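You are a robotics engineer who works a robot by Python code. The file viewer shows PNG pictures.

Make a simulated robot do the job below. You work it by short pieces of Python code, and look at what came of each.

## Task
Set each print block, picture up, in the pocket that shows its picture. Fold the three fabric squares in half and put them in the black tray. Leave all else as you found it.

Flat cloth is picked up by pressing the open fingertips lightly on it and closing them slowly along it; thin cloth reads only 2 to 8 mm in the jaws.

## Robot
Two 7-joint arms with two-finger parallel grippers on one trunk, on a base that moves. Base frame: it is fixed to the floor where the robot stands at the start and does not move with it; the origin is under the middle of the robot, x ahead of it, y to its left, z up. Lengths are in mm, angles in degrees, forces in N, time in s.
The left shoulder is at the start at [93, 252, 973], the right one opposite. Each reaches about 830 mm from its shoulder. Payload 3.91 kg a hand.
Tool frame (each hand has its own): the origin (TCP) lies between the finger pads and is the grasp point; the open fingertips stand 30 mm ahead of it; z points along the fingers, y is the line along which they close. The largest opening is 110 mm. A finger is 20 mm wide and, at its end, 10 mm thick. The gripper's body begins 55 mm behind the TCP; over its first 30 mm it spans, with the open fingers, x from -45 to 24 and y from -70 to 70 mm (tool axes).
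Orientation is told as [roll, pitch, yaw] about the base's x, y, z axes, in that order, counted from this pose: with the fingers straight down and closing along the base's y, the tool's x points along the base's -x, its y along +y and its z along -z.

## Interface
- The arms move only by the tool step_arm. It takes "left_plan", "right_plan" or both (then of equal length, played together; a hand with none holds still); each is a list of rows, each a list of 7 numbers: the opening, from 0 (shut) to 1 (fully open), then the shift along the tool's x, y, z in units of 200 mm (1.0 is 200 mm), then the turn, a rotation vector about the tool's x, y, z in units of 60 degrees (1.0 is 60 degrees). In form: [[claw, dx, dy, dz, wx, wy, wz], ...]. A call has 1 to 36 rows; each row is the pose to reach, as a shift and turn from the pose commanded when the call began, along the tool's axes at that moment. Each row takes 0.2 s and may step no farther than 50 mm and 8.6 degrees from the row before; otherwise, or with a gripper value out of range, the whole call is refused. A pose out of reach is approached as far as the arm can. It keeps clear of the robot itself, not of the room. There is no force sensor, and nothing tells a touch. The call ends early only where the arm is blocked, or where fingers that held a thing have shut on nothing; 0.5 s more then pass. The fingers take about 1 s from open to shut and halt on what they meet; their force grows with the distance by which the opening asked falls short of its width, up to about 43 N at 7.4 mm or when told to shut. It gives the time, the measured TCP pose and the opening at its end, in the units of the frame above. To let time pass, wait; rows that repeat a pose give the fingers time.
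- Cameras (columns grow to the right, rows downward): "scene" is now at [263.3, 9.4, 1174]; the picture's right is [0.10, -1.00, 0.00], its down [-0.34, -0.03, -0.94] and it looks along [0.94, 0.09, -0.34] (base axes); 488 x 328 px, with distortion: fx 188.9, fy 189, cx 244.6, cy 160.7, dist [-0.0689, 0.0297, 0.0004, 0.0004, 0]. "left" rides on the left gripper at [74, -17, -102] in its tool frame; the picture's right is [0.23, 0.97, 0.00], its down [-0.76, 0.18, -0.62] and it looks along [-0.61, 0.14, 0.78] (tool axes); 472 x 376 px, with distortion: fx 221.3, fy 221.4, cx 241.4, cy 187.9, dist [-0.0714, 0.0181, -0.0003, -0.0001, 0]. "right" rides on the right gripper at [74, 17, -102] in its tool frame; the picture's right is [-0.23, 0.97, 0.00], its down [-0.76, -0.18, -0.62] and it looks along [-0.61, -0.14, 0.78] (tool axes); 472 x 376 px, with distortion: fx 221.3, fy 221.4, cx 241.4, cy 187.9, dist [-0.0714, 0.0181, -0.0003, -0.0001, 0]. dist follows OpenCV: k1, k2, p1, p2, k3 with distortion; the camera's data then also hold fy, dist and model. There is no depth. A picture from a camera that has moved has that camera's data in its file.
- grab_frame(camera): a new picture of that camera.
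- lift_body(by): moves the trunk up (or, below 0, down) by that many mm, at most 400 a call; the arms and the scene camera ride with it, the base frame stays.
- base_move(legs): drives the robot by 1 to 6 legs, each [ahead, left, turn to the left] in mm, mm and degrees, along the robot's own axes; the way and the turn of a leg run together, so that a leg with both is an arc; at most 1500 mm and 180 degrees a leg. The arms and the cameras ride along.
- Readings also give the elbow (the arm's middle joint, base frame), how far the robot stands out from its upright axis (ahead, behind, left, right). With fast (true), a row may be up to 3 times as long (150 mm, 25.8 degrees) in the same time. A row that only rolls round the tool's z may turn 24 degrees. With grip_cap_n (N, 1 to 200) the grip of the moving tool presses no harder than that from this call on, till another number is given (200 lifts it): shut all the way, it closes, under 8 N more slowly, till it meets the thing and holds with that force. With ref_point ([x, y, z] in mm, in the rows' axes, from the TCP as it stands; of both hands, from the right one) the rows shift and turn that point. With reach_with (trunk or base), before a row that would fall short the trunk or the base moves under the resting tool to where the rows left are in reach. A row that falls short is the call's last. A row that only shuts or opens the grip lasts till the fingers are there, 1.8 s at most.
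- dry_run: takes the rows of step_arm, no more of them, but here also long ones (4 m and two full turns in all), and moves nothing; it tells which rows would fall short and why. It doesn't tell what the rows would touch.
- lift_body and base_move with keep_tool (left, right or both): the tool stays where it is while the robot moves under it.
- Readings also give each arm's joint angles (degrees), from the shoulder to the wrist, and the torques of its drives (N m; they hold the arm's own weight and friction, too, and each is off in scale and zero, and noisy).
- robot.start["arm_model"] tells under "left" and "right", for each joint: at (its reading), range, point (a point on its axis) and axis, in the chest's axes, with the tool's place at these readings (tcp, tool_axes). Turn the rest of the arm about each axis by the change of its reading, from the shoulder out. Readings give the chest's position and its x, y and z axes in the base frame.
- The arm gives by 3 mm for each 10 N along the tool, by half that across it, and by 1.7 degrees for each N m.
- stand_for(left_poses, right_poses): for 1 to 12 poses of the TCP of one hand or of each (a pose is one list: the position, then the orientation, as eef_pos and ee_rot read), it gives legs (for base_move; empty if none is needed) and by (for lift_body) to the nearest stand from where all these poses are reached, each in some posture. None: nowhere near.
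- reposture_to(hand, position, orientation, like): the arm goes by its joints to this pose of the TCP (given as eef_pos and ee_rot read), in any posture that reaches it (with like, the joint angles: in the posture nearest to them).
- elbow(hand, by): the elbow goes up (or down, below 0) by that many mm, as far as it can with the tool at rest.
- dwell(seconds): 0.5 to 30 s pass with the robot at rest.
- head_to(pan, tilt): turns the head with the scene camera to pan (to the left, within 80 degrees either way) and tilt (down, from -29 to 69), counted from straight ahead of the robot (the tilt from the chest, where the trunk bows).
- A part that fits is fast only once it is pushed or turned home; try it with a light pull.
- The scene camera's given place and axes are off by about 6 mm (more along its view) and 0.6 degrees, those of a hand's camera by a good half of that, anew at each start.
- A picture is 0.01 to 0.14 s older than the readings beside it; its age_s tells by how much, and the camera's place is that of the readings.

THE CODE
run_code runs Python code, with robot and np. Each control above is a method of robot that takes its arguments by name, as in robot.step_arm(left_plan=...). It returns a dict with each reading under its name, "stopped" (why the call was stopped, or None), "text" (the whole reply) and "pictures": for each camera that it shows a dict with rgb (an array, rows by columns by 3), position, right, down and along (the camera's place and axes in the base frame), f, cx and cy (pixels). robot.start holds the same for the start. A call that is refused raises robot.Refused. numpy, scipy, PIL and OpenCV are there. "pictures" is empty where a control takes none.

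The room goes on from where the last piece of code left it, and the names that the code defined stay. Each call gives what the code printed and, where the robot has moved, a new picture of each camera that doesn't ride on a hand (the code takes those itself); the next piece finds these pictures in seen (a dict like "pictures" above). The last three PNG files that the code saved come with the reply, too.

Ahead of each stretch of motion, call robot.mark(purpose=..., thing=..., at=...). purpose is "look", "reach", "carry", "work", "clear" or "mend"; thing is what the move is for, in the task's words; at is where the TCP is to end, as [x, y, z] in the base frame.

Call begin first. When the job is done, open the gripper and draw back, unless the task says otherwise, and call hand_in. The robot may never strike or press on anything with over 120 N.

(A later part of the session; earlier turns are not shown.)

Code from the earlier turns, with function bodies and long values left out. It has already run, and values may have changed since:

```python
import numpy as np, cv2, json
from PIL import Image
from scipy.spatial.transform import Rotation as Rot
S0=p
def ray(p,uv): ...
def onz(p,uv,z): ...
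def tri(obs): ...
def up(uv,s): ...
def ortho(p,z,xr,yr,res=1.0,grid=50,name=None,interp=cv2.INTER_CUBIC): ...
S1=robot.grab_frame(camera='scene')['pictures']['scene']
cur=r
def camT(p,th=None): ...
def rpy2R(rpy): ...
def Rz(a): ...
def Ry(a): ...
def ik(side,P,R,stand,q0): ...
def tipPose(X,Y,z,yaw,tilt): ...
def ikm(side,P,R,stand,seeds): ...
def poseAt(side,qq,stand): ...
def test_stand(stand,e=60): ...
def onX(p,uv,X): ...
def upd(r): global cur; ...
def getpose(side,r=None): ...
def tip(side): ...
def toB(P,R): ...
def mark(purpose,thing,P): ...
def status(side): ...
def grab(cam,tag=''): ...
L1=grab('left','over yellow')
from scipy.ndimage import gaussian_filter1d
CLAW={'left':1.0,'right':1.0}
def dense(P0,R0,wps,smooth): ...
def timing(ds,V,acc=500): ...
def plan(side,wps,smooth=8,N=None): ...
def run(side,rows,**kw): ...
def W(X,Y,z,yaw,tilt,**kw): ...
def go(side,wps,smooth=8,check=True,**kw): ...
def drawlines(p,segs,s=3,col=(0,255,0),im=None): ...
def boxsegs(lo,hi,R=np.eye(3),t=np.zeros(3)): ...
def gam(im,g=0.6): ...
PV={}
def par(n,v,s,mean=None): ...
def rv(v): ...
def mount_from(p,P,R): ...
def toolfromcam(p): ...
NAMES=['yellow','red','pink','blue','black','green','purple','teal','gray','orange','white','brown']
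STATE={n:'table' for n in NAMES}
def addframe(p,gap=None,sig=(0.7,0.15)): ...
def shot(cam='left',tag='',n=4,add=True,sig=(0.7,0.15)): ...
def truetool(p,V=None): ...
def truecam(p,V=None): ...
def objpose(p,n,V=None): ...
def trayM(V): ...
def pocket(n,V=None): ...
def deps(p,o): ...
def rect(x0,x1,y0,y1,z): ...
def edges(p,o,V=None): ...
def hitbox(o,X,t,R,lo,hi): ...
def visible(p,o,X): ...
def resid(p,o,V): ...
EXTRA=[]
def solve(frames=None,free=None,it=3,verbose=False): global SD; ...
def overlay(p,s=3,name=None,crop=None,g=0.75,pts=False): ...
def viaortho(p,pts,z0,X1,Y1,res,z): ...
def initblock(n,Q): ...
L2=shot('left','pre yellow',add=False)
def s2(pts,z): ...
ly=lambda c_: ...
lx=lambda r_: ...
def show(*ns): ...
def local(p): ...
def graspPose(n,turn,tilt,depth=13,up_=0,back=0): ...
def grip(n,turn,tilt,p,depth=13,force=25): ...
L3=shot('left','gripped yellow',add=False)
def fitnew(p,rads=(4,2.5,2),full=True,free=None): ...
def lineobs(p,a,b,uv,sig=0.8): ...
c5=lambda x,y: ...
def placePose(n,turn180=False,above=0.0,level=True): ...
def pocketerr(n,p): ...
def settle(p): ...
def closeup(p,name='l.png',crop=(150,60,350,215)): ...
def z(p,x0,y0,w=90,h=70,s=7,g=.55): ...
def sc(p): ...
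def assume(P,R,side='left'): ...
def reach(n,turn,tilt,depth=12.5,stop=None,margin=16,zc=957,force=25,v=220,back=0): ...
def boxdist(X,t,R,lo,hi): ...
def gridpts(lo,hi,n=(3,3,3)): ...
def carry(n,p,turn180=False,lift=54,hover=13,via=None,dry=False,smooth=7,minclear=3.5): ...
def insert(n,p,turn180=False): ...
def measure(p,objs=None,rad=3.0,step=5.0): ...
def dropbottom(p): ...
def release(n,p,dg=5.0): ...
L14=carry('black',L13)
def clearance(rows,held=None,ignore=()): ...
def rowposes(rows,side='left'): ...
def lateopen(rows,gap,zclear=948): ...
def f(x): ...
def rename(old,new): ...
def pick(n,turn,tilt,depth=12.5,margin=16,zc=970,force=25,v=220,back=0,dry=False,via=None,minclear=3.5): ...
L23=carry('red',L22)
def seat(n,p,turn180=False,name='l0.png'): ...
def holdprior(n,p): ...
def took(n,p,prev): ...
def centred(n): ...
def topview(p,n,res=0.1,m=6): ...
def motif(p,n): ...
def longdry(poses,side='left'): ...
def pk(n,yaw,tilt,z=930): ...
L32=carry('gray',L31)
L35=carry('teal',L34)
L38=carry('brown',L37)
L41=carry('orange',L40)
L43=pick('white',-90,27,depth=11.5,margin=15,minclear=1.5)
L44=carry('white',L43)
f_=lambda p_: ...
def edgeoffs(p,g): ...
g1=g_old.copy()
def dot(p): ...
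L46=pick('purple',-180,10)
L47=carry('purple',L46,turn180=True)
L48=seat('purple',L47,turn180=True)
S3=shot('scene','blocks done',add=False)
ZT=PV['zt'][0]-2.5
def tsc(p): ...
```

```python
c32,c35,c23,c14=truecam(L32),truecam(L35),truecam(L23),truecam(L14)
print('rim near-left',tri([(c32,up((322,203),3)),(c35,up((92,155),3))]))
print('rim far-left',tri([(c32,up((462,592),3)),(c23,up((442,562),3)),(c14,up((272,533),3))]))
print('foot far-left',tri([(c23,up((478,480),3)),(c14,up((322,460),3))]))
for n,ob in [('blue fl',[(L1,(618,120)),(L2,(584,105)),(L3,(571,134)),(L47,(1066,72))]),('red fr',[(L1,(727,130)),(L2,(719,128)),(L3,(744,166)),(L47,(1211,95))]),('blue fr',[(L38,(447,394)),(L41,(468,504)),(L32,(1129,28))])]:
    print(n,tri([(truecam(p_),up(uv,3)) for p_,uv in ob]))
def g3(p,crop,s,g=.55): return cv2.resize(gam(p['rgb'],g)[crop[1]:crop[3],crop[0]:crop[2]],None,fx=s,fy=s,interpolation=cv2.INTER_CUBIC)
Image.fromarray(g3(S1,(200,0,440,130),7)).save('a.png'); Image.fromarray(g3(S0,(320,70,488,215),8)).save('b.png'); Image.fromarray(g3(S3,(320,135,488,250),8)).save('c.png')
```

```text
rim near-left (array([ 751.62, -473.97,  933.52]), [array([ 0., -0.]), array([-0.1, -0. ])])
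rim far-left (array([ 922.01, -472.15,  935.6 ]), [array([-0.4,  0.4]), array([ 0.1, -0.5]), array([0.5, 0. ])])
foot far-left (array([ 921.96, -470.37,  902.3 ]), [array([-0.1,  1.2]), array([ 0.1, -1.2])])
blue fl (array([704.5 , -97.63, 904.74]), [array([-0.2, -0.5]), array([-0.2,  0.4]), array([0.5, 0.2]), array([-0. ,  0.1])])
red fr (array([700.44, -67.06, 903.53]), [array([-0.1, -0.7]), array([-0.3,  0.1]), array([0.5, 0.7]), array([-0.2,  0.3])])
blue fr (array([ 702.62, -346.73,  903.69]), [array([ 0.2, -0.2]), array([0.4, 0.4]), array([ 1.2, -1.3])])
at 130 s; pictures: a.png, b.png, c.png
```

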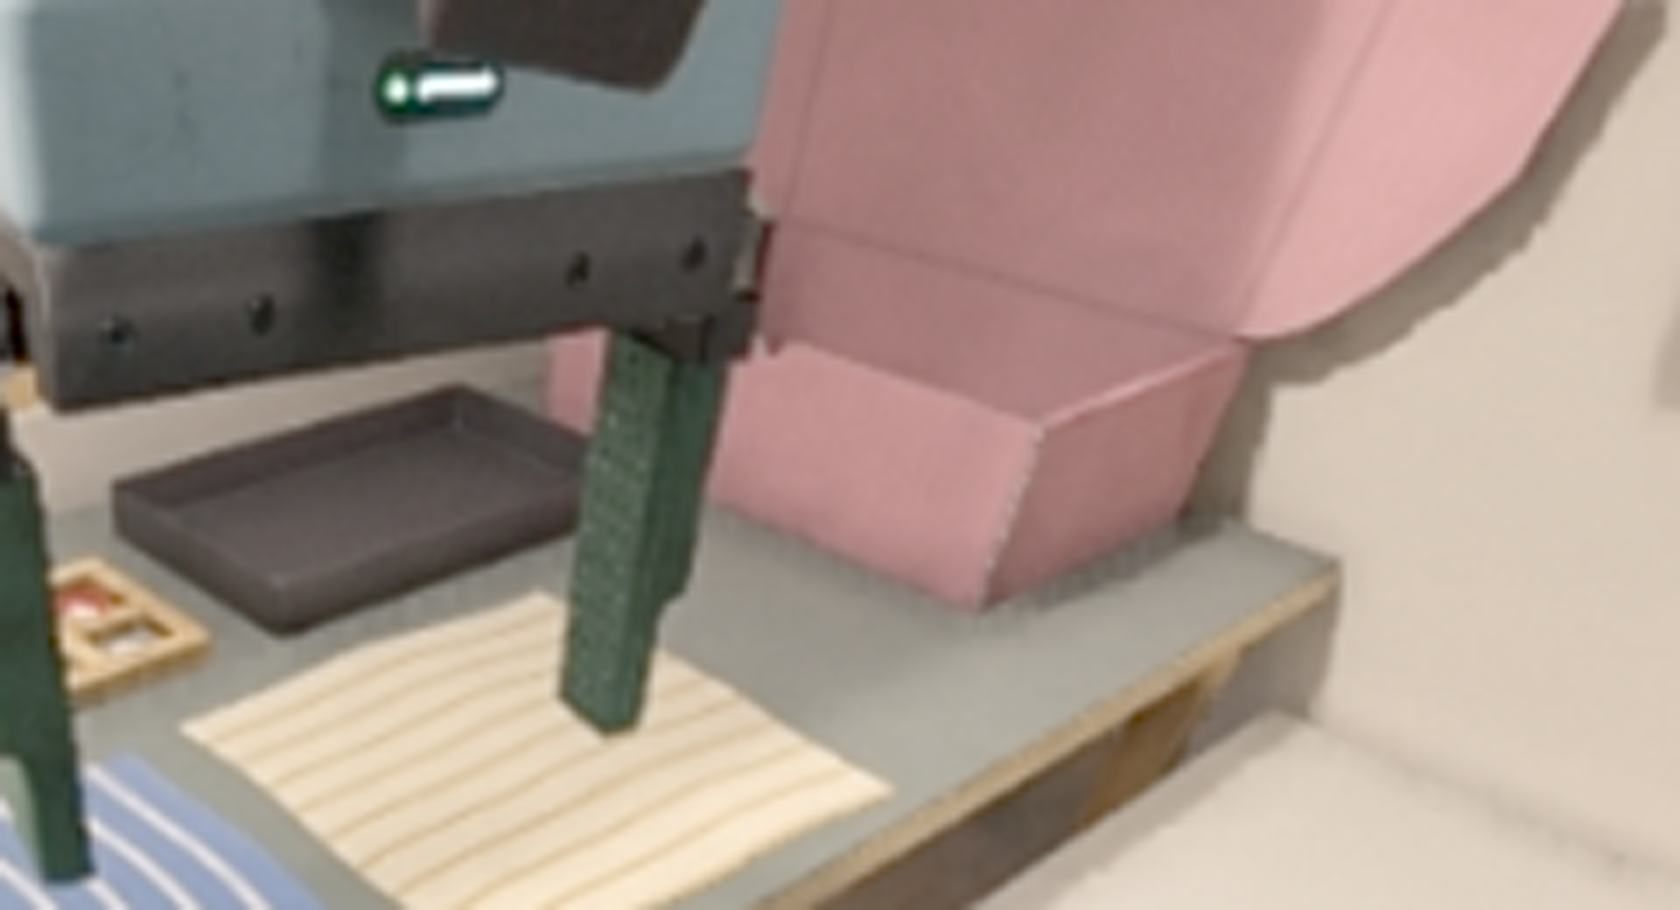

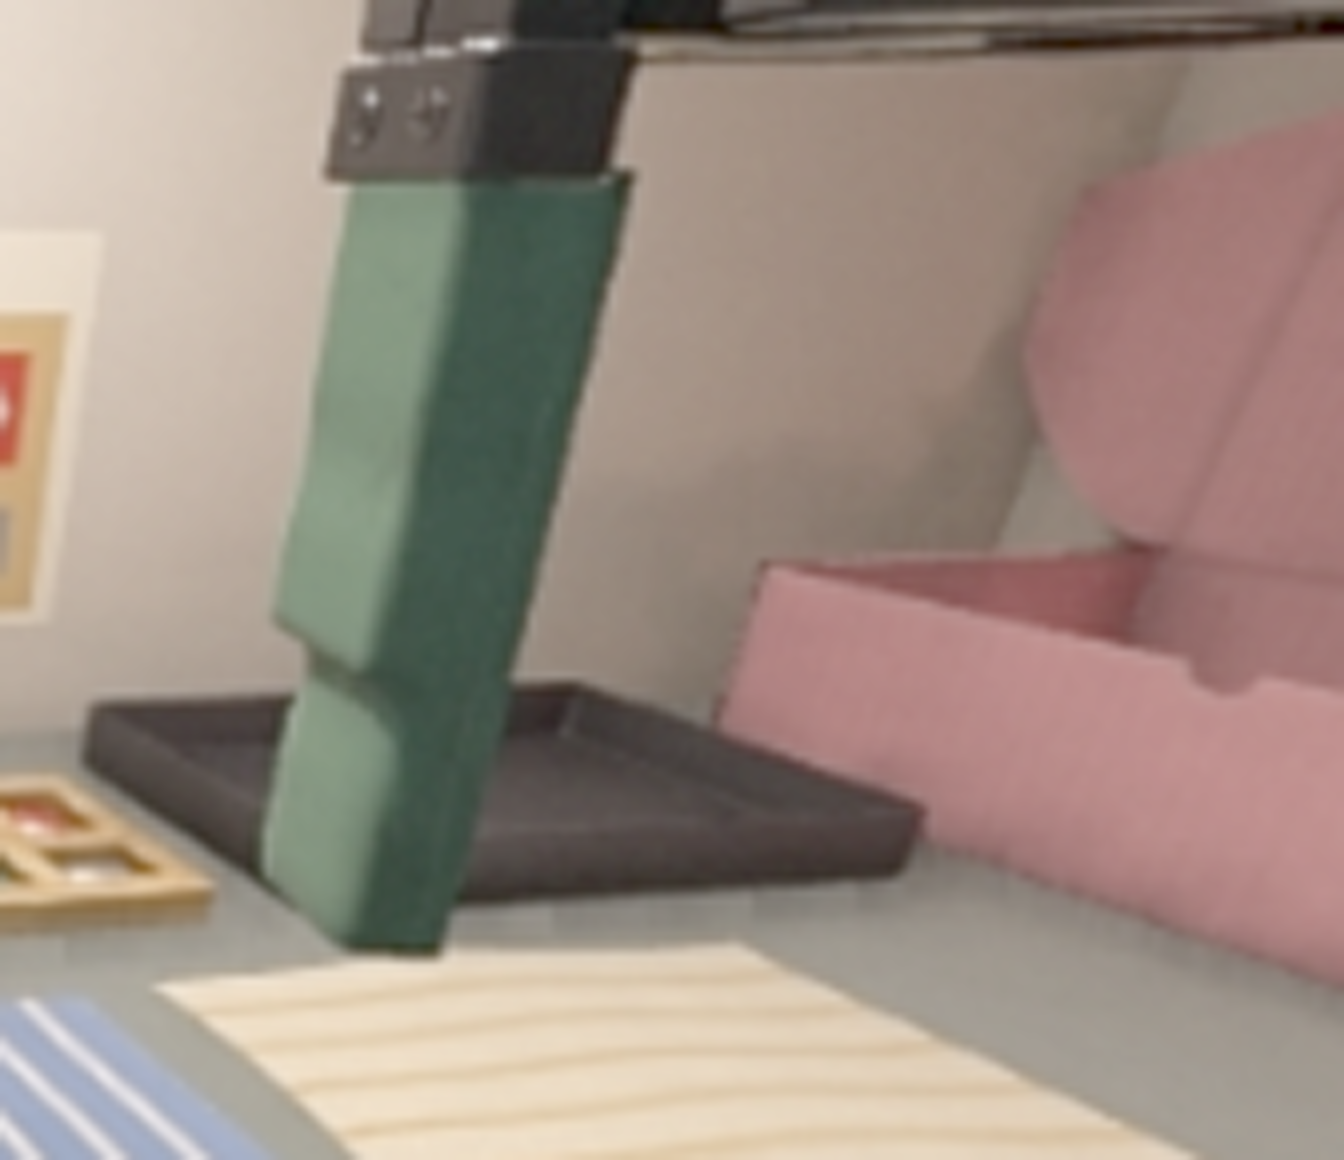

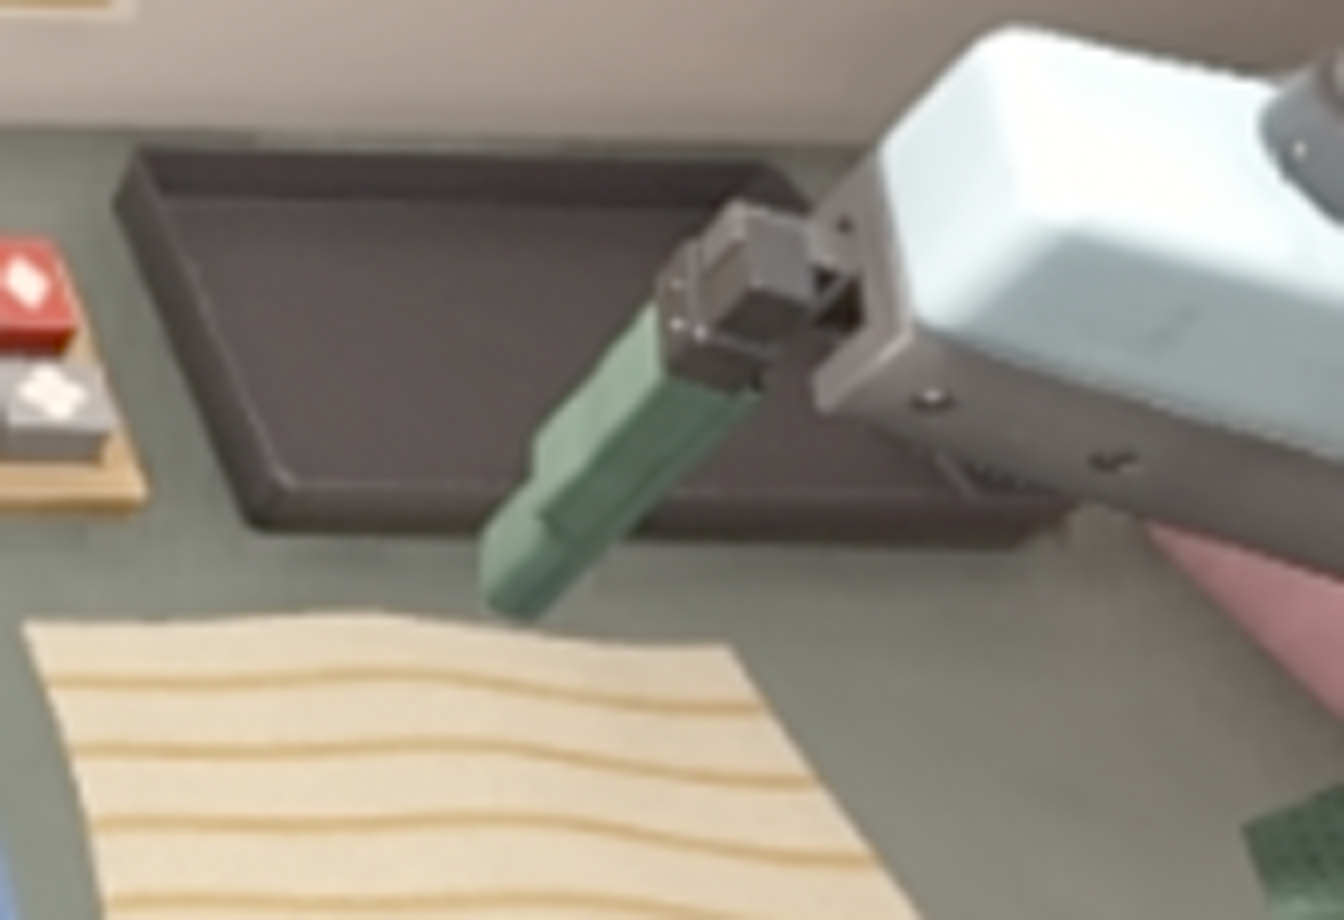

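```python
cS0,cS1,cS3=tsc(camT(S0)),tsc(camT(S1)),tsc(S3)
print('rim S3',onz(cS3,up([(135,150),(765,160),(290,487),(1072,510)],8)+[320,135],934.5))
print('foot S3',onz(cS3,up([(113,205),(252,530),(1020,550)],8)+[320,135],902.5))
print('rim S1',onz(cS1,up([(112,485),(460,385),(280,583)],7)+[200,0],934.5))
print('rim S0',onz(cS0,up([(90,703),(578,682),(925,808)],8)+[320,70],934.5))
print('floor far-left',onz(cS3,up([(165,203),(600,205)],8)+[320,135],906))
b0=onz(cS1,up([(980,612),(712,505),(1180,520)],7)+[200,0],902.5); print('box foot',b0)
def onY(p,uv,Y):
    d=ray(p,uv); t=(Y-p['position'][1])/d[:,1]; return p['position']+d*t[:,None]
print('box top',onY(cS1,up([(1040,432),(790,342)],7)+[200,0],b0[0,1]),onY(cS0,up([(765,565),(1200,662)],8)+[320,70],b0[0,1]))
def chest_model(lift):
    return np.array([np.interp(lift,[0,120,220,283],[77.5,55.9,27.5,0]),0,np.interp(lift,[0,120,220,283],[984.6,1097,1201,1262])]),Ry(np.interp(lift,[0,120,220,283],[37.2,30.7,20.3,8]))
def lean(az,tilt): return Rot.from_rotvec(np.radians(tilt)*np.array([np.sin(np.radians(az)),-np.cos(np.radians(az)),0])).as_matrix()
def cpose(X,Y,z,yaw,az=0,tilt=0):
    R=lean(az,tilt)@rpy2R([0,0,yaw]); return np.array([X,Y,z])-30*R[:,2],R
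seedsR=[[110,30,-90,90,-70,80,0],[120,20,-90,100,-70,80,-90]]
def rep(stand,items):
    print(stand)
    for n,side,a in items:
        x,e,el=ikm(side,*cpose(*a),stand,[[110,30,-90,90,70,-70,0]] if side=='left' else seedsR); print('  ',n,side,np.round(x),round(e,1),np.round(el))
items=[('yel','left',(580,-397,904,-90)),('yel','right',(580,-603,904,90)),('blue','left',(580,-120,904,-90)),('blue','right',(580,-326,904,90)),
('far','left',(905,-513,1035,-90,-45,45)),('far','right',(905,-719,1035,90,-25,48)),('near','left',(783,-513,925,-90,-40,35)),('near','right',(783,-719,925,90,-20,35))]
for stand in [(267,-138,-27.6,220),(290,-138,-20,220),(300,-140,-12,200)]: rep(stand,items)
```

```text
rim S3 [[ 923.54 -471.04  934.5 ]
 [ 930.76 -755.93  934.5 ]
 [ 747.01 -474.57  934.5 ]
 [ 748.12 -752.87  934.5 ]]
foot S3 [[ 921.67 -471.35  902.5 ]
 [ 749.99 -474.82  902.5 ]
 [ 752.04 -762.48  902.5 ]]
rim S1 [[ 919.7  -469.86  934.5 ]
 [ 923.23 -752.1   934.5 ]
 [ 751.49 -473.45  934.5 ]]
rim S0 [[ 929.47 -475.74  934.5 ]
 [ 933.17 -764.68  934.5 ]
 [ 757.14 -766.27  934.5 ]]
floor far-left [[ 920.42 -493.44  906.  ]
 [ 928.4  -696.87  906.  ]]
box foot [[  540.48  -818.72   902.5 ]
 [  731.26  -804.17   902.5 ]
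 [  538.3  -1042.96   902.5 ]]
box top [[ 544.31 -818.72 1001.14]
 [ 710.7  -818.72 1002.8 ]] [[ 898.7  -818.72 1006.46]
 [ 726.03 -818.72 1008.16]]
(267, -138, -27.6, 220)
   yel left [106.  -0. -97.  91.  86. -83.  30.] 0.0 [ 704. -118. 1166.]
   yel right [106.  50. -96. 101. -95.  81. 114.] 0.0 [ 291. -701. 1173.]
   blue left [ 92.  45. -89. 144.  73. -94.  36.] 3.9 [ 739.  142. 1113.]
   blue right [ 115.   16. -107.  114.  -92.   73.  160.] 0.0 [ 451. -592. 1213.]
   far left [106.   2. -82.  55.  54. -58.  -3.] 0.0 [ 712. -106. 1175.]
   far right [ 110.   16.  -91.   37. -110.   44.   93.] 0.0 [ 454. -589. 1189.]
   near left [ 99.  -2. -89.  67.  48. -69.  13.] 0.0 [ 693. -124. 1128.]
   near right [  98.   37.  -85.   68. -115.   53.  100.] 0.0 [ 358. -667. 1138.]
(290, -138, -20, 220)
   yel left [105. -10. -97.  86.  85. -84.  27.] 0.0 [ 690. -111. 1159.]
   yel right [101.  66. -91. 114. -97.  83. 118.] 0.0 [ 298. -720. 1168.]
   blue left [ 107.   34. -104.  142.   76.  -82.   39.] 0.0 [ 749.  134. 1172.]
   blue right [ 103.   28.  -97.  126. -101.   86.  168.] 0.0 [ 488. -619. 1153.]
   far left [107. -11. -84.  45.  57. -55.  -7.] 0.0 [ 690. -113. 1180.]
   far right [ 106.   38.  -83.   65. -124.   52.  107.] 0.0 [ 448. -657. 1175.]
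   near left [ 98. -14. -89.  59.  48. -67.  10.] 0.0 [ 673. -124. 1127.]
   near right [  99.   55.  -88.   85. -117.   53.  109.] 0.0 [ 360. -702. 1152.]
(300, -140, -12, 200)
   yel left [108. -19. -95.  81.  87. -86.  23.] 0.0 [ 670. -103. 1148.]
   yel right [ 98.  82. -83. 124. -96.  84. 120.] 0.0 [ 301. -731. 1157.]
   blue left [ 114.   25. -102.  139.   82.  -81.   36.] 0.0 [ 734.  143. 1174.]
   blue right [  81.   34.  -69.  136. -107.  110.  172.] 0.0 [ 511. -612. 1030.]
   far left [114. -23. -90.  35.  69. -50. -12.] 5.1 [ 658. -120. 1182.]
   far right [ 108.   56.  -81.   82. -127.   58.  112.] 0.0 [ 452. -693. 1159.]
   near left [102. -23. -90.  54.  52. -65.   6.] 5.1 [ 654. -119. 1121.]
   near right [  98.   72.  -84.   98. -119.   56.  113.] 0.0 [ 362. -724. 1143.]
at 130 s; pictures: none, as the robot has not moved
```

```python
SIDES=('left','right')
def plan2(wps,smooth=8,acc=500):
    """wps: dicts with left=(P,R), right=(P,R), v, and maybe gap"""
    st={s:getpose(s) for s in SIDES}; prev=dict(st); A=[np.r_[st['left'][0],0,0,0,st['right'][0],0,0,0]]; V=[wps[0].get('v',200)]; I=[0]
    for k,w in enumerate(wps):
        rvs={s:Rot.from_matrix(prev[s][1].T@w[s][1]).as_rotvec() for s in SIDES}
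        n=max(1,int(np.ceil(2*max(max(np.linalg.norm(w[s][0]-prev[s][0]),np.degrees(np.linalg.norm(rvs[s]))*5.5) for s in SIDES))))
        for i in range(1,n+1):
            a=[]
            for s in SIDES: a+=list(prev[s][0]+(w[s][0]-prev[s][0])*i/n)+list(5.5*np.degrees(Rot.from_matrix(st[s][1].T@prev[s][1]@Rot.from_rotvec(rvs[s]*i/n).as_matrix()).as_rotvec()))
            A.append(a); V.append(w.get('v',200)); I.append(k)
        prev={s:w[s] for s in SIDES}
    A=np.array(A); m=len(A)-1
    if smooth and m>4: A=gaussian_filter1d(np.vstack([2*A[0]-A[m:0:-1],A,2*A[-1]-A[-2::-1]]),min(smooth*2,m/4),axis=0,truncate=3)[m:2*m+1]
    d=np.diff(A,axis=0); ds=np.max([np.linalg.norm(d[:,c:c+3],axis=1) for c in (0,3,6,9)],0)+1e-6
    t=timing(ds,np.array(V,float),acc); N=max(1,int(np.ceil(t[-1]/0.2))); rows={s:[] for s in SIDES}
    for j in range(1,N+1):
        tt=t[-1]*j/N; a=np.array([np.interp(tt,t,A[:,c]) for c in range(12)]); k=I[min(np.searchsorted(t,tt),m)]
        for s,o in zip(SIDES,(0,6)):
            claw=CLAW[s]
            for w in wps[:k+1]:
                if 'gap' in w: claw=w['gap']/110
            rows[s].append([float(x) for x in [claw]+list(st[s][1].T@(a[o:o+3]-st[s][0])/200)+list(a[o+3:o+6]/330)])
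    return rows
def dry2(rows): return robot.dry_run(left_plan=rows['left'],right_plan=rows['right'])['text']
def run2(rows,check=True,**kw):
    if check:
        t_=dry2(rows); assert 'short' not in t_ and 'every row' in t_,t_
    r=upd(robot.step_arm(left_plan=rows['left'],right_plan=rows['right'],**kw))
    for s in SIDES: CLAW[s]=rows[s][-1][0]; status(s)
    return r
def longdry2(seq):
    rows={}
    for s in SIDES:
        P0,R0=getpose(s); rows[s]=[[float(x) for x in [CLAW[s]]+list(R0.T@(w[s][0]-P0)/200)+list(np.degrees(Rot.from_matrix(R0.T@w[s][1]).as_rotvec())/60)] for w in seq]
    return dry2(rows)
def both(X,Yl,Yr,z,la=(0,0),ra=(0,0),**kw): return dict(left=cpose(X,Yl,z,-90,*la),right=cpose(X,Yr,z,-90,*ra),**kw)
seq=[both(640,-330,-570,1000),both(583,-395,-605,945),both(583,-395,-605,902),both(583,-395,-605,1080),both(905,-511,-721,1075,(-45,42),(-25,48)),both(905,-511,-721,1030,(-45,42),(-25,48)),both(783,-511,-721,925,(-40,32),(-20,30)),both(783,-511,-721,1000,(-40,32),(-20,30)),both(582,-121,-327,1000),both(582,-121,-327,902)]
print(longdry2(seq))
```

```text
left hand would fall short: row 9, 10 (row 9: joint 4 at its end (1 is at the shoulder); short by 17.0 mm and 1.0 degrees; the last pose is in reach with the trunk moved by 50.0 mm; with reach_with the robot looks for a place from which the rows are in reach)
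at 130 s; pictures: scene
```

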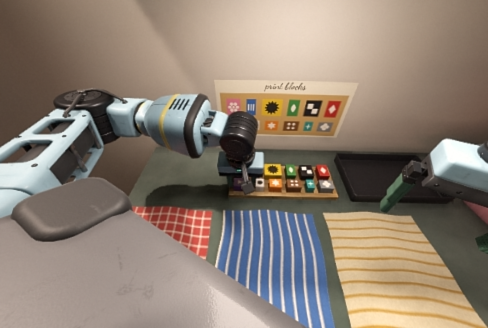

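```python
settle(L48)
Pl,Rl=getpose('left'); Pr,Rr=getpose('right')
w=[dict(left=(Pl+[0,0,14],Rl),right=(Pr+[0,-3,0],Rr),v=50),dict(left=(Pl+[0,0,50],Rl),right=(Pr+[0,-22,-5],Rr),v=110),both(583,-395,-605,975,v=230),both(583,-395,-605,945,v=100)]
rows=plan2(w,7); k=lateopen(rows['left'],56,946)
for r_ in rows['right']: r_[0]=56/110
print(len(rows['left']),k,clearance(rows['left']))
mark('reach','yellow fabric square',cpose(583,-395,903,-90)[0])
run2(rows)
def views(tag,s=2,rot=True):
    pl=shot('left',tag,n=2,add=False); pr=shot('right',tag,n=2,add=False)
    ims=[cv2.resize(gam(p_['rgb'],.85)[:290],None,fx=s,fy=s,interpolation=cv2.INTER_CUBIC) for p_ in (pl,pr)]
    if rot: ims=[i[::-1,::-1] for i in ims]
    Image.fromarray(np.hstack(ims)).save('v.png'); return pl,pr
def tl(p):
    q_=dict(p); q_['id']='zero'; q_['tool']=toolfromcam(p); return truecam(q_)
pl,pr=views('pre yellow')
a=ortho(tl(pl),904,(430,740),(-680,-320),0.45,50); b=ortho(pr,904,(430,740),(-680,-320),0.45,50); Image.fromarray(np.hstack([a,b])).save('o.png')
```

```text
17 3 {('fing', 'purple'): (1.9, 0.0), ('fing', 'white'): (3.7, 1.4), ('fing', 'tray'): (8.6, 0.0)}
left t 133.9 tip [ 583.6 -396.1  944.1] rpy [  0.    0.2 -89.9] gap 56.0 q [107.5, 0.0, -92.2, 92.1, 87.2, -88.1, 29.7] elbow [ 710. -116. 1177.] chest [320.4, -84.4, 1201.5]
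right t 133.9 tip [ 583.1 -605.4  945.2] rpy [ -0.1   0.  -90. ] gap 55.4 q [123.1, 49.0, -112.2, 102.4, -84.3, 76.1, -66.4] elbow [ 297. -698. 1236.] chest [320.4, -84.4, 1201.5]
at 134 s; pictures: scene, v.png, o.png
```

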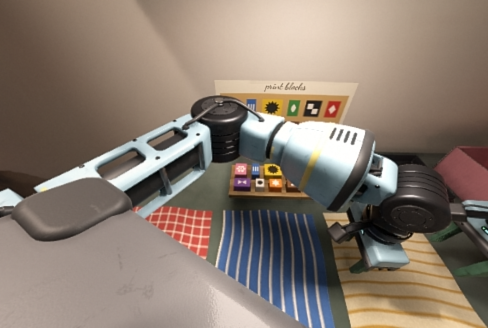

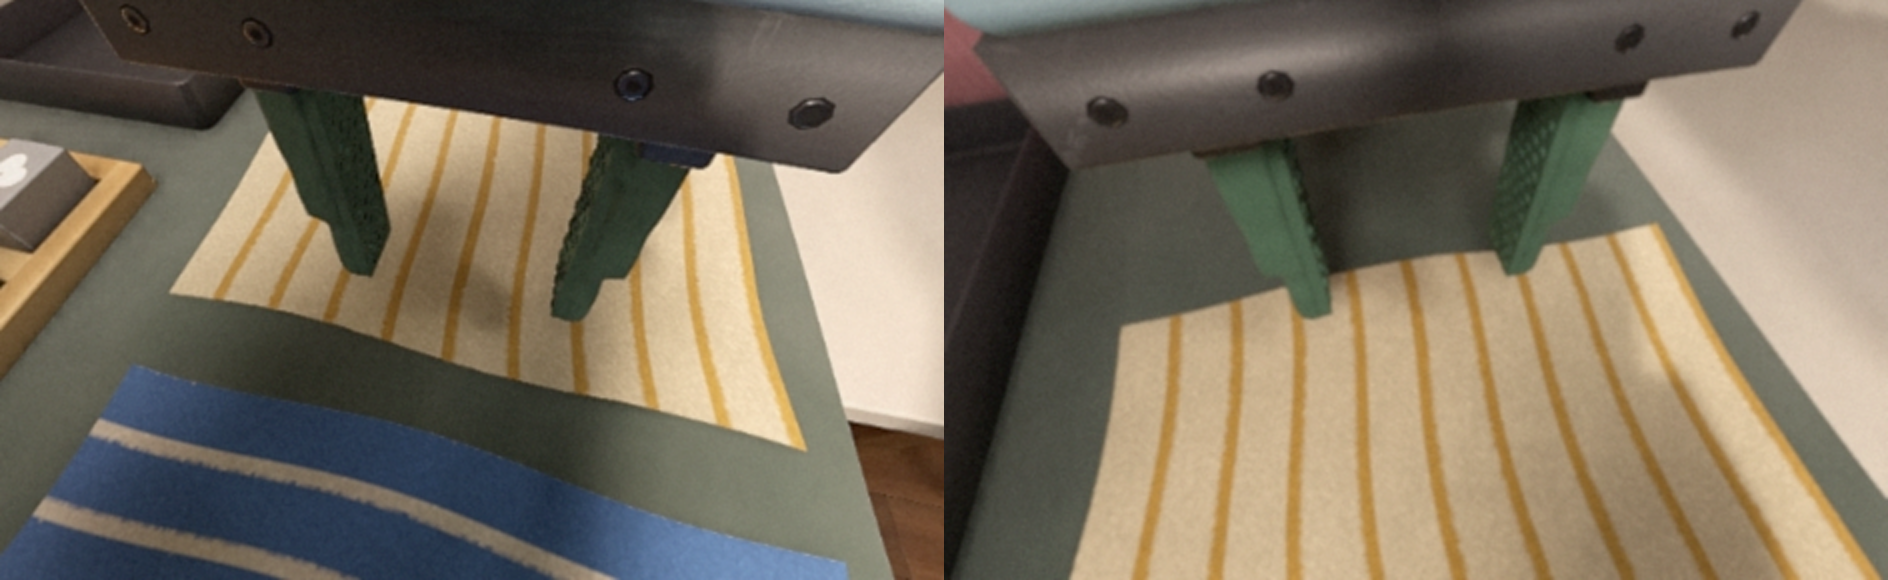

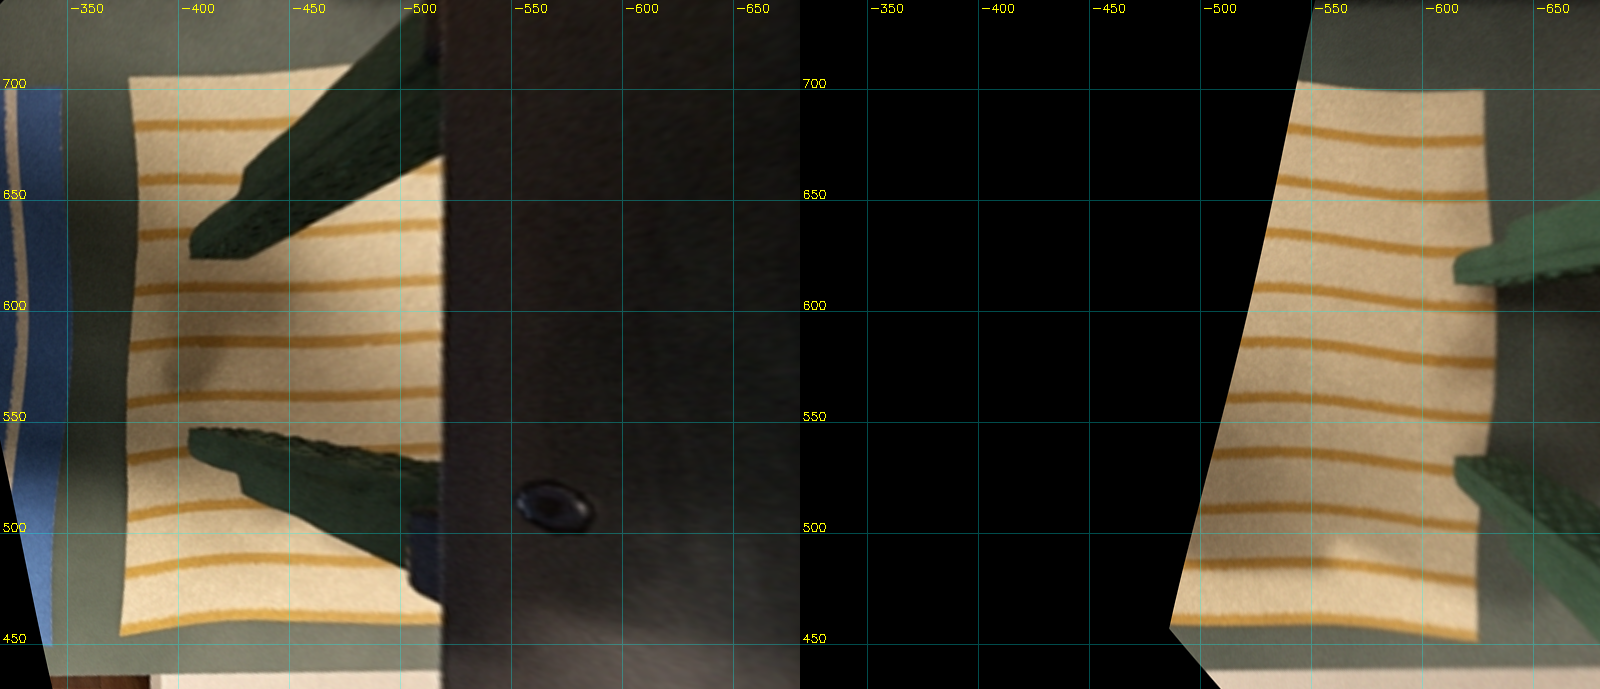

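```python
def tq(): 
    for s in SIDES: print(s,cur[s+'_joint torques'])
tq()
tgt=dict(left=cpose(583,-400,903.5,-90),right=cpose(579,-611,903.5,-90))
w=[dict(left=cpose(583,-400,915,-90),right=cpose(579,-611,915,-90),v=70),dict(**tgt,v=25)]
run2(plan2(w,2)); tq()
for s in SIDES: print(s,'off aim',getpose(s)[0]-tgt[s][0])
pl,pr=views('touch yellow')
```

```text
left [17.82, 0.03, 9.93, -0.15, 0.13, -0.15, -0.08]
right [16.49, -1.57, 7.64, -0.53, -0.04, -0.07, -0.15]
left t 135.4 tip [ 582.7 -399.7  904. ] rpy [  0.    0.2 -89.9] gap 56.0 q [103.8, -0.8, -95.0, 90.0, 83.5, -85.3, 29.1] elbow [ 705. -119. 1154.] chest [320.4, -84.3, 1201.2]
right t 135.4 tip [ 578.5 -610.2  903. ] rpy [ -0.1   0.  -89.9] gap 55.4 q [119.8, 48.8, -115.3, 101.5, -87.2, 71.1, -66.7] elbow [ 300. -699. 1221.] chest [320.4, -84.3, 1201.2]
left [17.78, -0.34, 9.36, 0.32, 0.13, 0.03, -0.07]
right [17.06, -2.29, 7.41, -0.11, -0.07, -0.13, -0.11]
left off aim [-0.32  0.24  0.5 ]
right off aim [-0.49  0.77 -0.5 ]
at 135 s; pictures: scene, v.png
```

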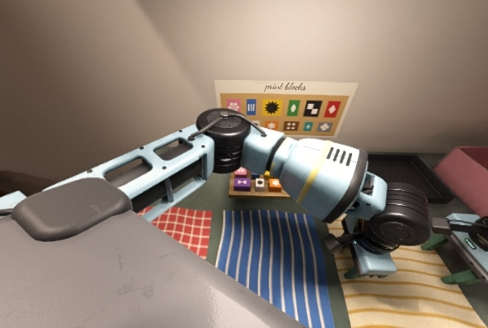

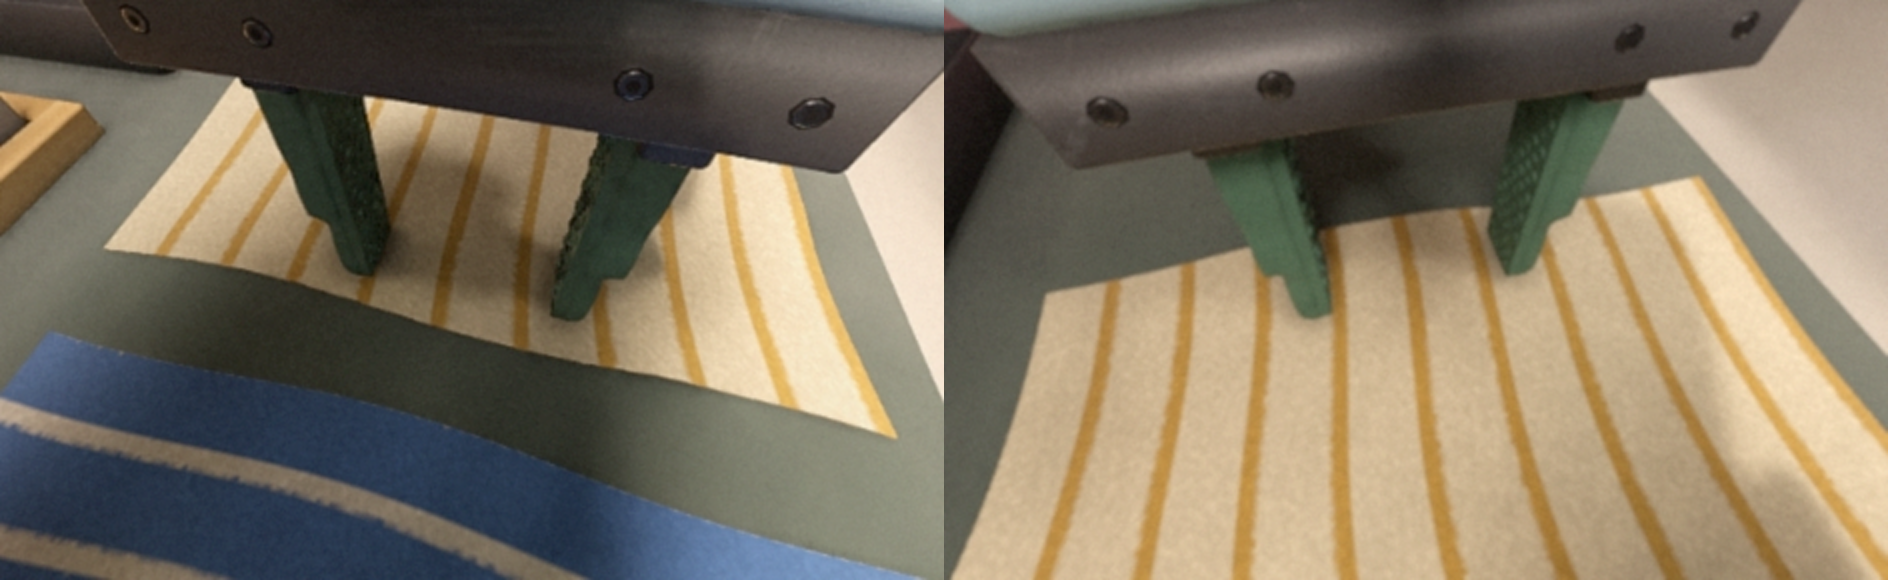

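```python
def nudge(dl,dr,n=1,gap=None):
    rows={}; before={s:getpose(s)[0] for s in SIDES}
    for s,d_ in zip(SIDES,(dl,dr)):
        R0=getpose(s)[1]; rows[s]=[[float(x) for x in [CLAW[s]]+list(R0.T@np.array(d_,float)*(i+1)/n/200)+[0,0,0]] for i in range(n)]
    run2(rows,check=False); tq()
    for s in SIDES: print(s,'moved',getpose(s)[0]-before[s])
nudge([0,0,-3],[0,0,-3])
pl,pr=views('touch yellow')
```

```text
left t 135.8 tip [ 582.6 -399.6  903.8] rpy [ -0.1   0.2 -89.9] gap 56.0 q [103.7, -0.8, -95.0, 90.0, 83.5, -85.3, 29.0] elbow [ 705. -119. 1153.] chest [320.1, -84.1, 1201.3]
right t 135.8 tip [ 578.2 -610.1  901. ] rpy [ -0.1   0.  -89.9] gap 55.4 q [119.6, 48.7, -115.3, 101.4, -87.4, 70.9, -66.7] elbow [ 300. -698. 1220.] chest [320.1, -84.1, 1201.3]
left [15.47, -0.19, 7.68, 0.0, 0.15, 0.06, -0.11]
right [16.69, -1.86, 7.48, -0.41, -0.04, -0.02, -0.08]
left moved [ 0.02  0.1  -0.2 ]
right moved [-0.27  0.16 -2.  ]
at 136 s; pictures: scene, v.png
```

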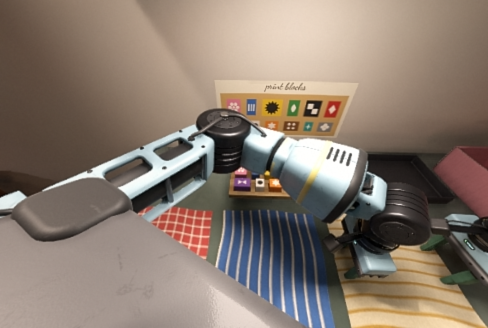

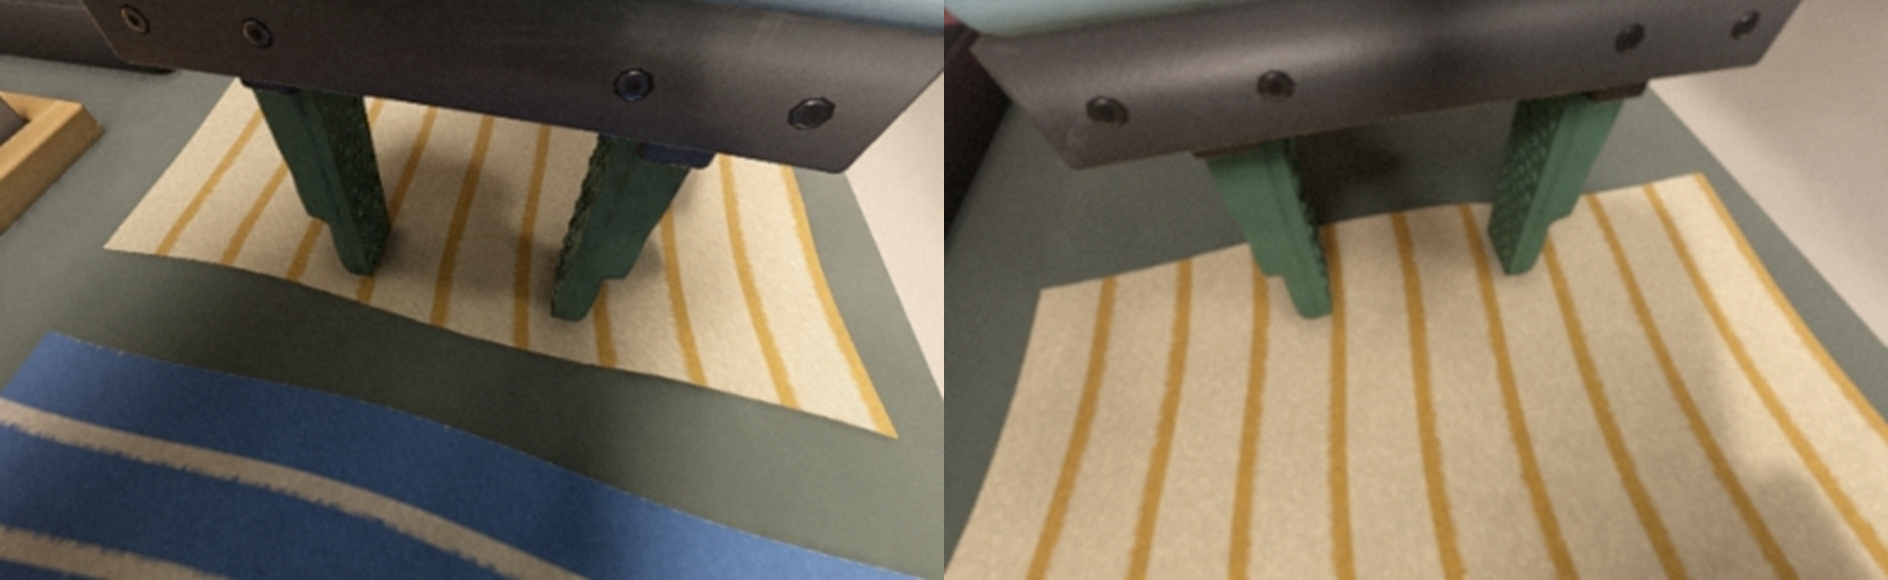

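```python
def pinch(dzl=0,dzr=0,g0=56,step=4.5):
    gs=[g0]+list(np.arange(g0-step,9,-step))+[0,0]; rows={}
    if dzl==0 and dzr==0: gs=gs[1:]
    for s,dz in zip(SIDES,(dzl,dzr)):
        R0=getpose(s)[1]; rows[s]=[[float(x) for x in [g/110]+list(R0.T@np.array([0,0,dz])/200)+[0,0,0]] for g in gs]
    run2(rows,check=False,grip_cap_n=200); tq()
mark('work','yellow fabric square',getpose('left')[0])
pinch(0.5,-1.5)
pl,pr=views('pinched yellow')
```

```text
left t 140.1 tip [ 582.8 -400.   903.9] rpy [  0.3  -0.1 -89.7] gap 2.0 q [103.7, -0.8, -95.0, 90.3, 83.0, -85.2, 29.5] elbow [ 705. -119. 1153.] chest [320.2, -84.3, 1201.2]
right t 140.1 tip [ 578.1 -610.4  899.5] rpy [  0.   -0.1 -89.9] gap 0.0 q [119.4, 48.8, -115.3, 101.6, -87.7, 70.8, -66.5] elbow [ 300. -699. 1219.] chest [320.2, -84.3, 1201.2]
left [15.2, 0.23, 7.08, 0.56, 0.27, -0.25, -0.08]
right [17.47, -1.43, 7.07, 0.0, 0.01, 0.0, -0.07]
at 140 s; pictures: scene, v.png
```

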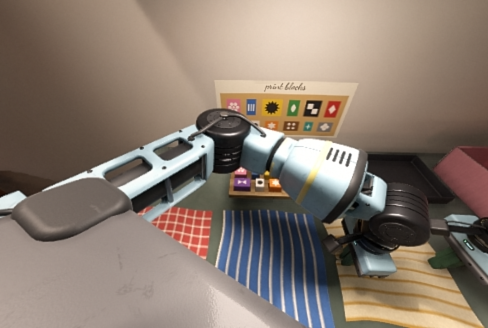

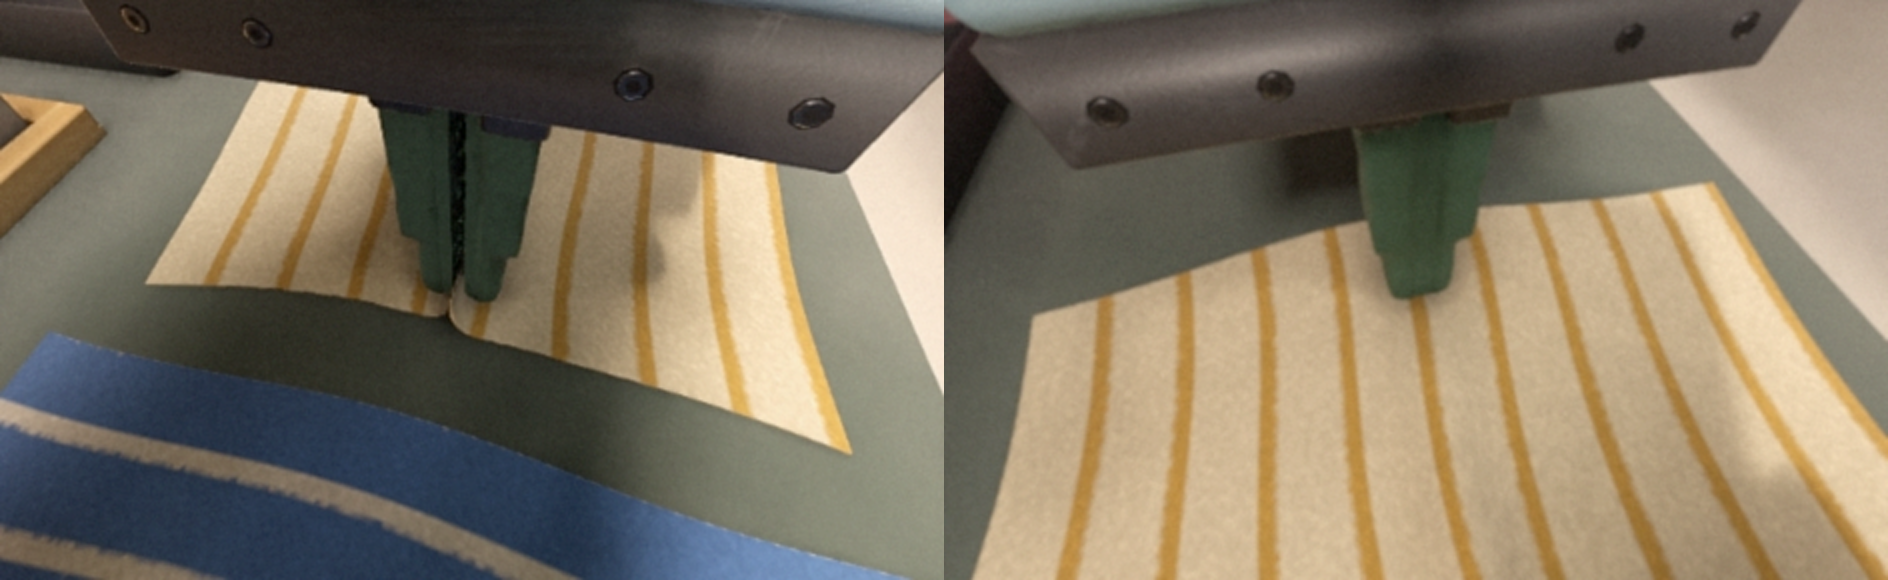

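```python
def solo(side,steps,**kw):
    P0,R0=getpose(side); rows=[[float(x) for x in [g/110]+list(R0.T@np.array(d_,float)/200)+[0,0,0]] for g,d_ in steps]
    run(side,rows,**kw); status(side); print('moved',getpose(side)[0]-P0,cur[side+'_joint torques'])
mark('mend','yellow fabric square',getpose('right')[0]+[0,0,-2])
solo('right',[(56,(0,0,0)),(56,(0,2,-1.5)),(56,(0,3,-3.5))])
pl,pr=views('touch yellow 2')
```

```text
["right joints allow a turn about the tool's z of: [240.0, -100.0]"]
right t 141.7 tip [ 578.6 -609.8  898.6] rpy [  0.1  -0.4 -89.9] gap 56.3 q [119.3, 48.6, -115.3, 101.7, -88.2, 70.7, -66.0] elbow [ 301. -699. 1219.] chest [319.9, -84.5, 1201.4]
moved [ 0.46  0.72 -0.9 ] [13.18, -3.16, 6.03, 1.12, 0.71, -0.45, 0.01]
at 142 s; pictures: scene, v.png
```

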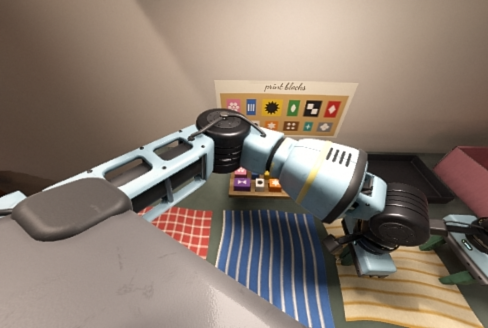

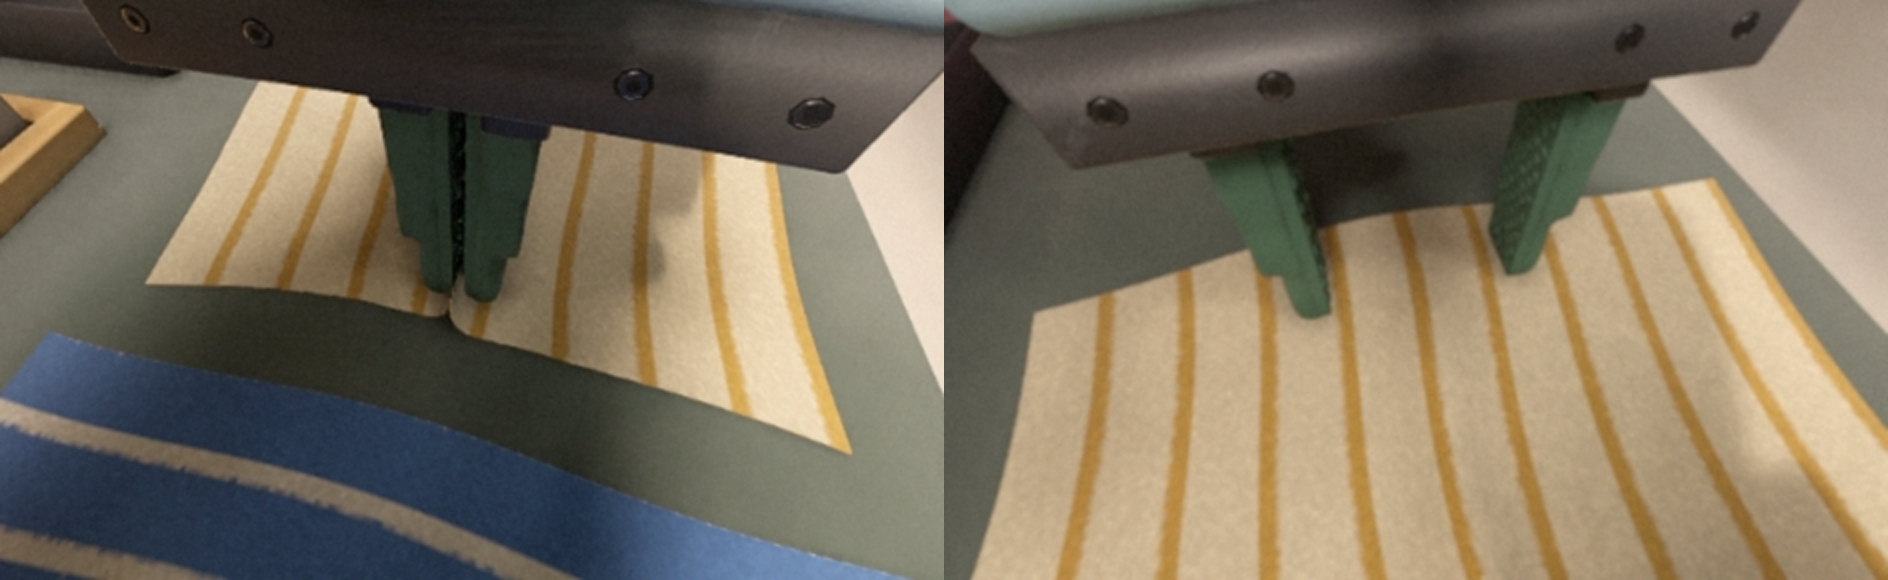

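```python
mark('work','yellow fabric square',getpose('right')[0])
solo('right',[(g,(0,0,0)) for g in list(np.arange(51.5,9,-4.5))+[0,0]],grip_cap_n=200)
pl,pr=views('pinched yellow 2')
```

```text
["right joints allow a turn about the tool's z of: [240.0, -100.0]"]
right t 151.1 tip [ 577.6 -607.3  898.7] rpy [  0.   -0.1 -89.9] gap 2.9 q [119.2, 48.7, -115.1, 101.9, -88.0, 70.8, -66.0] elbow [ 300. -698. 1219.] chest [319.8, -84.2, 1201.3]
moved [-0.92  2.35  0.1 ] [14.64, -2.44, 6.59, -0.06, -0.15, -0.7, -0.08]
at 151 s; pictures: scene, v.png
```

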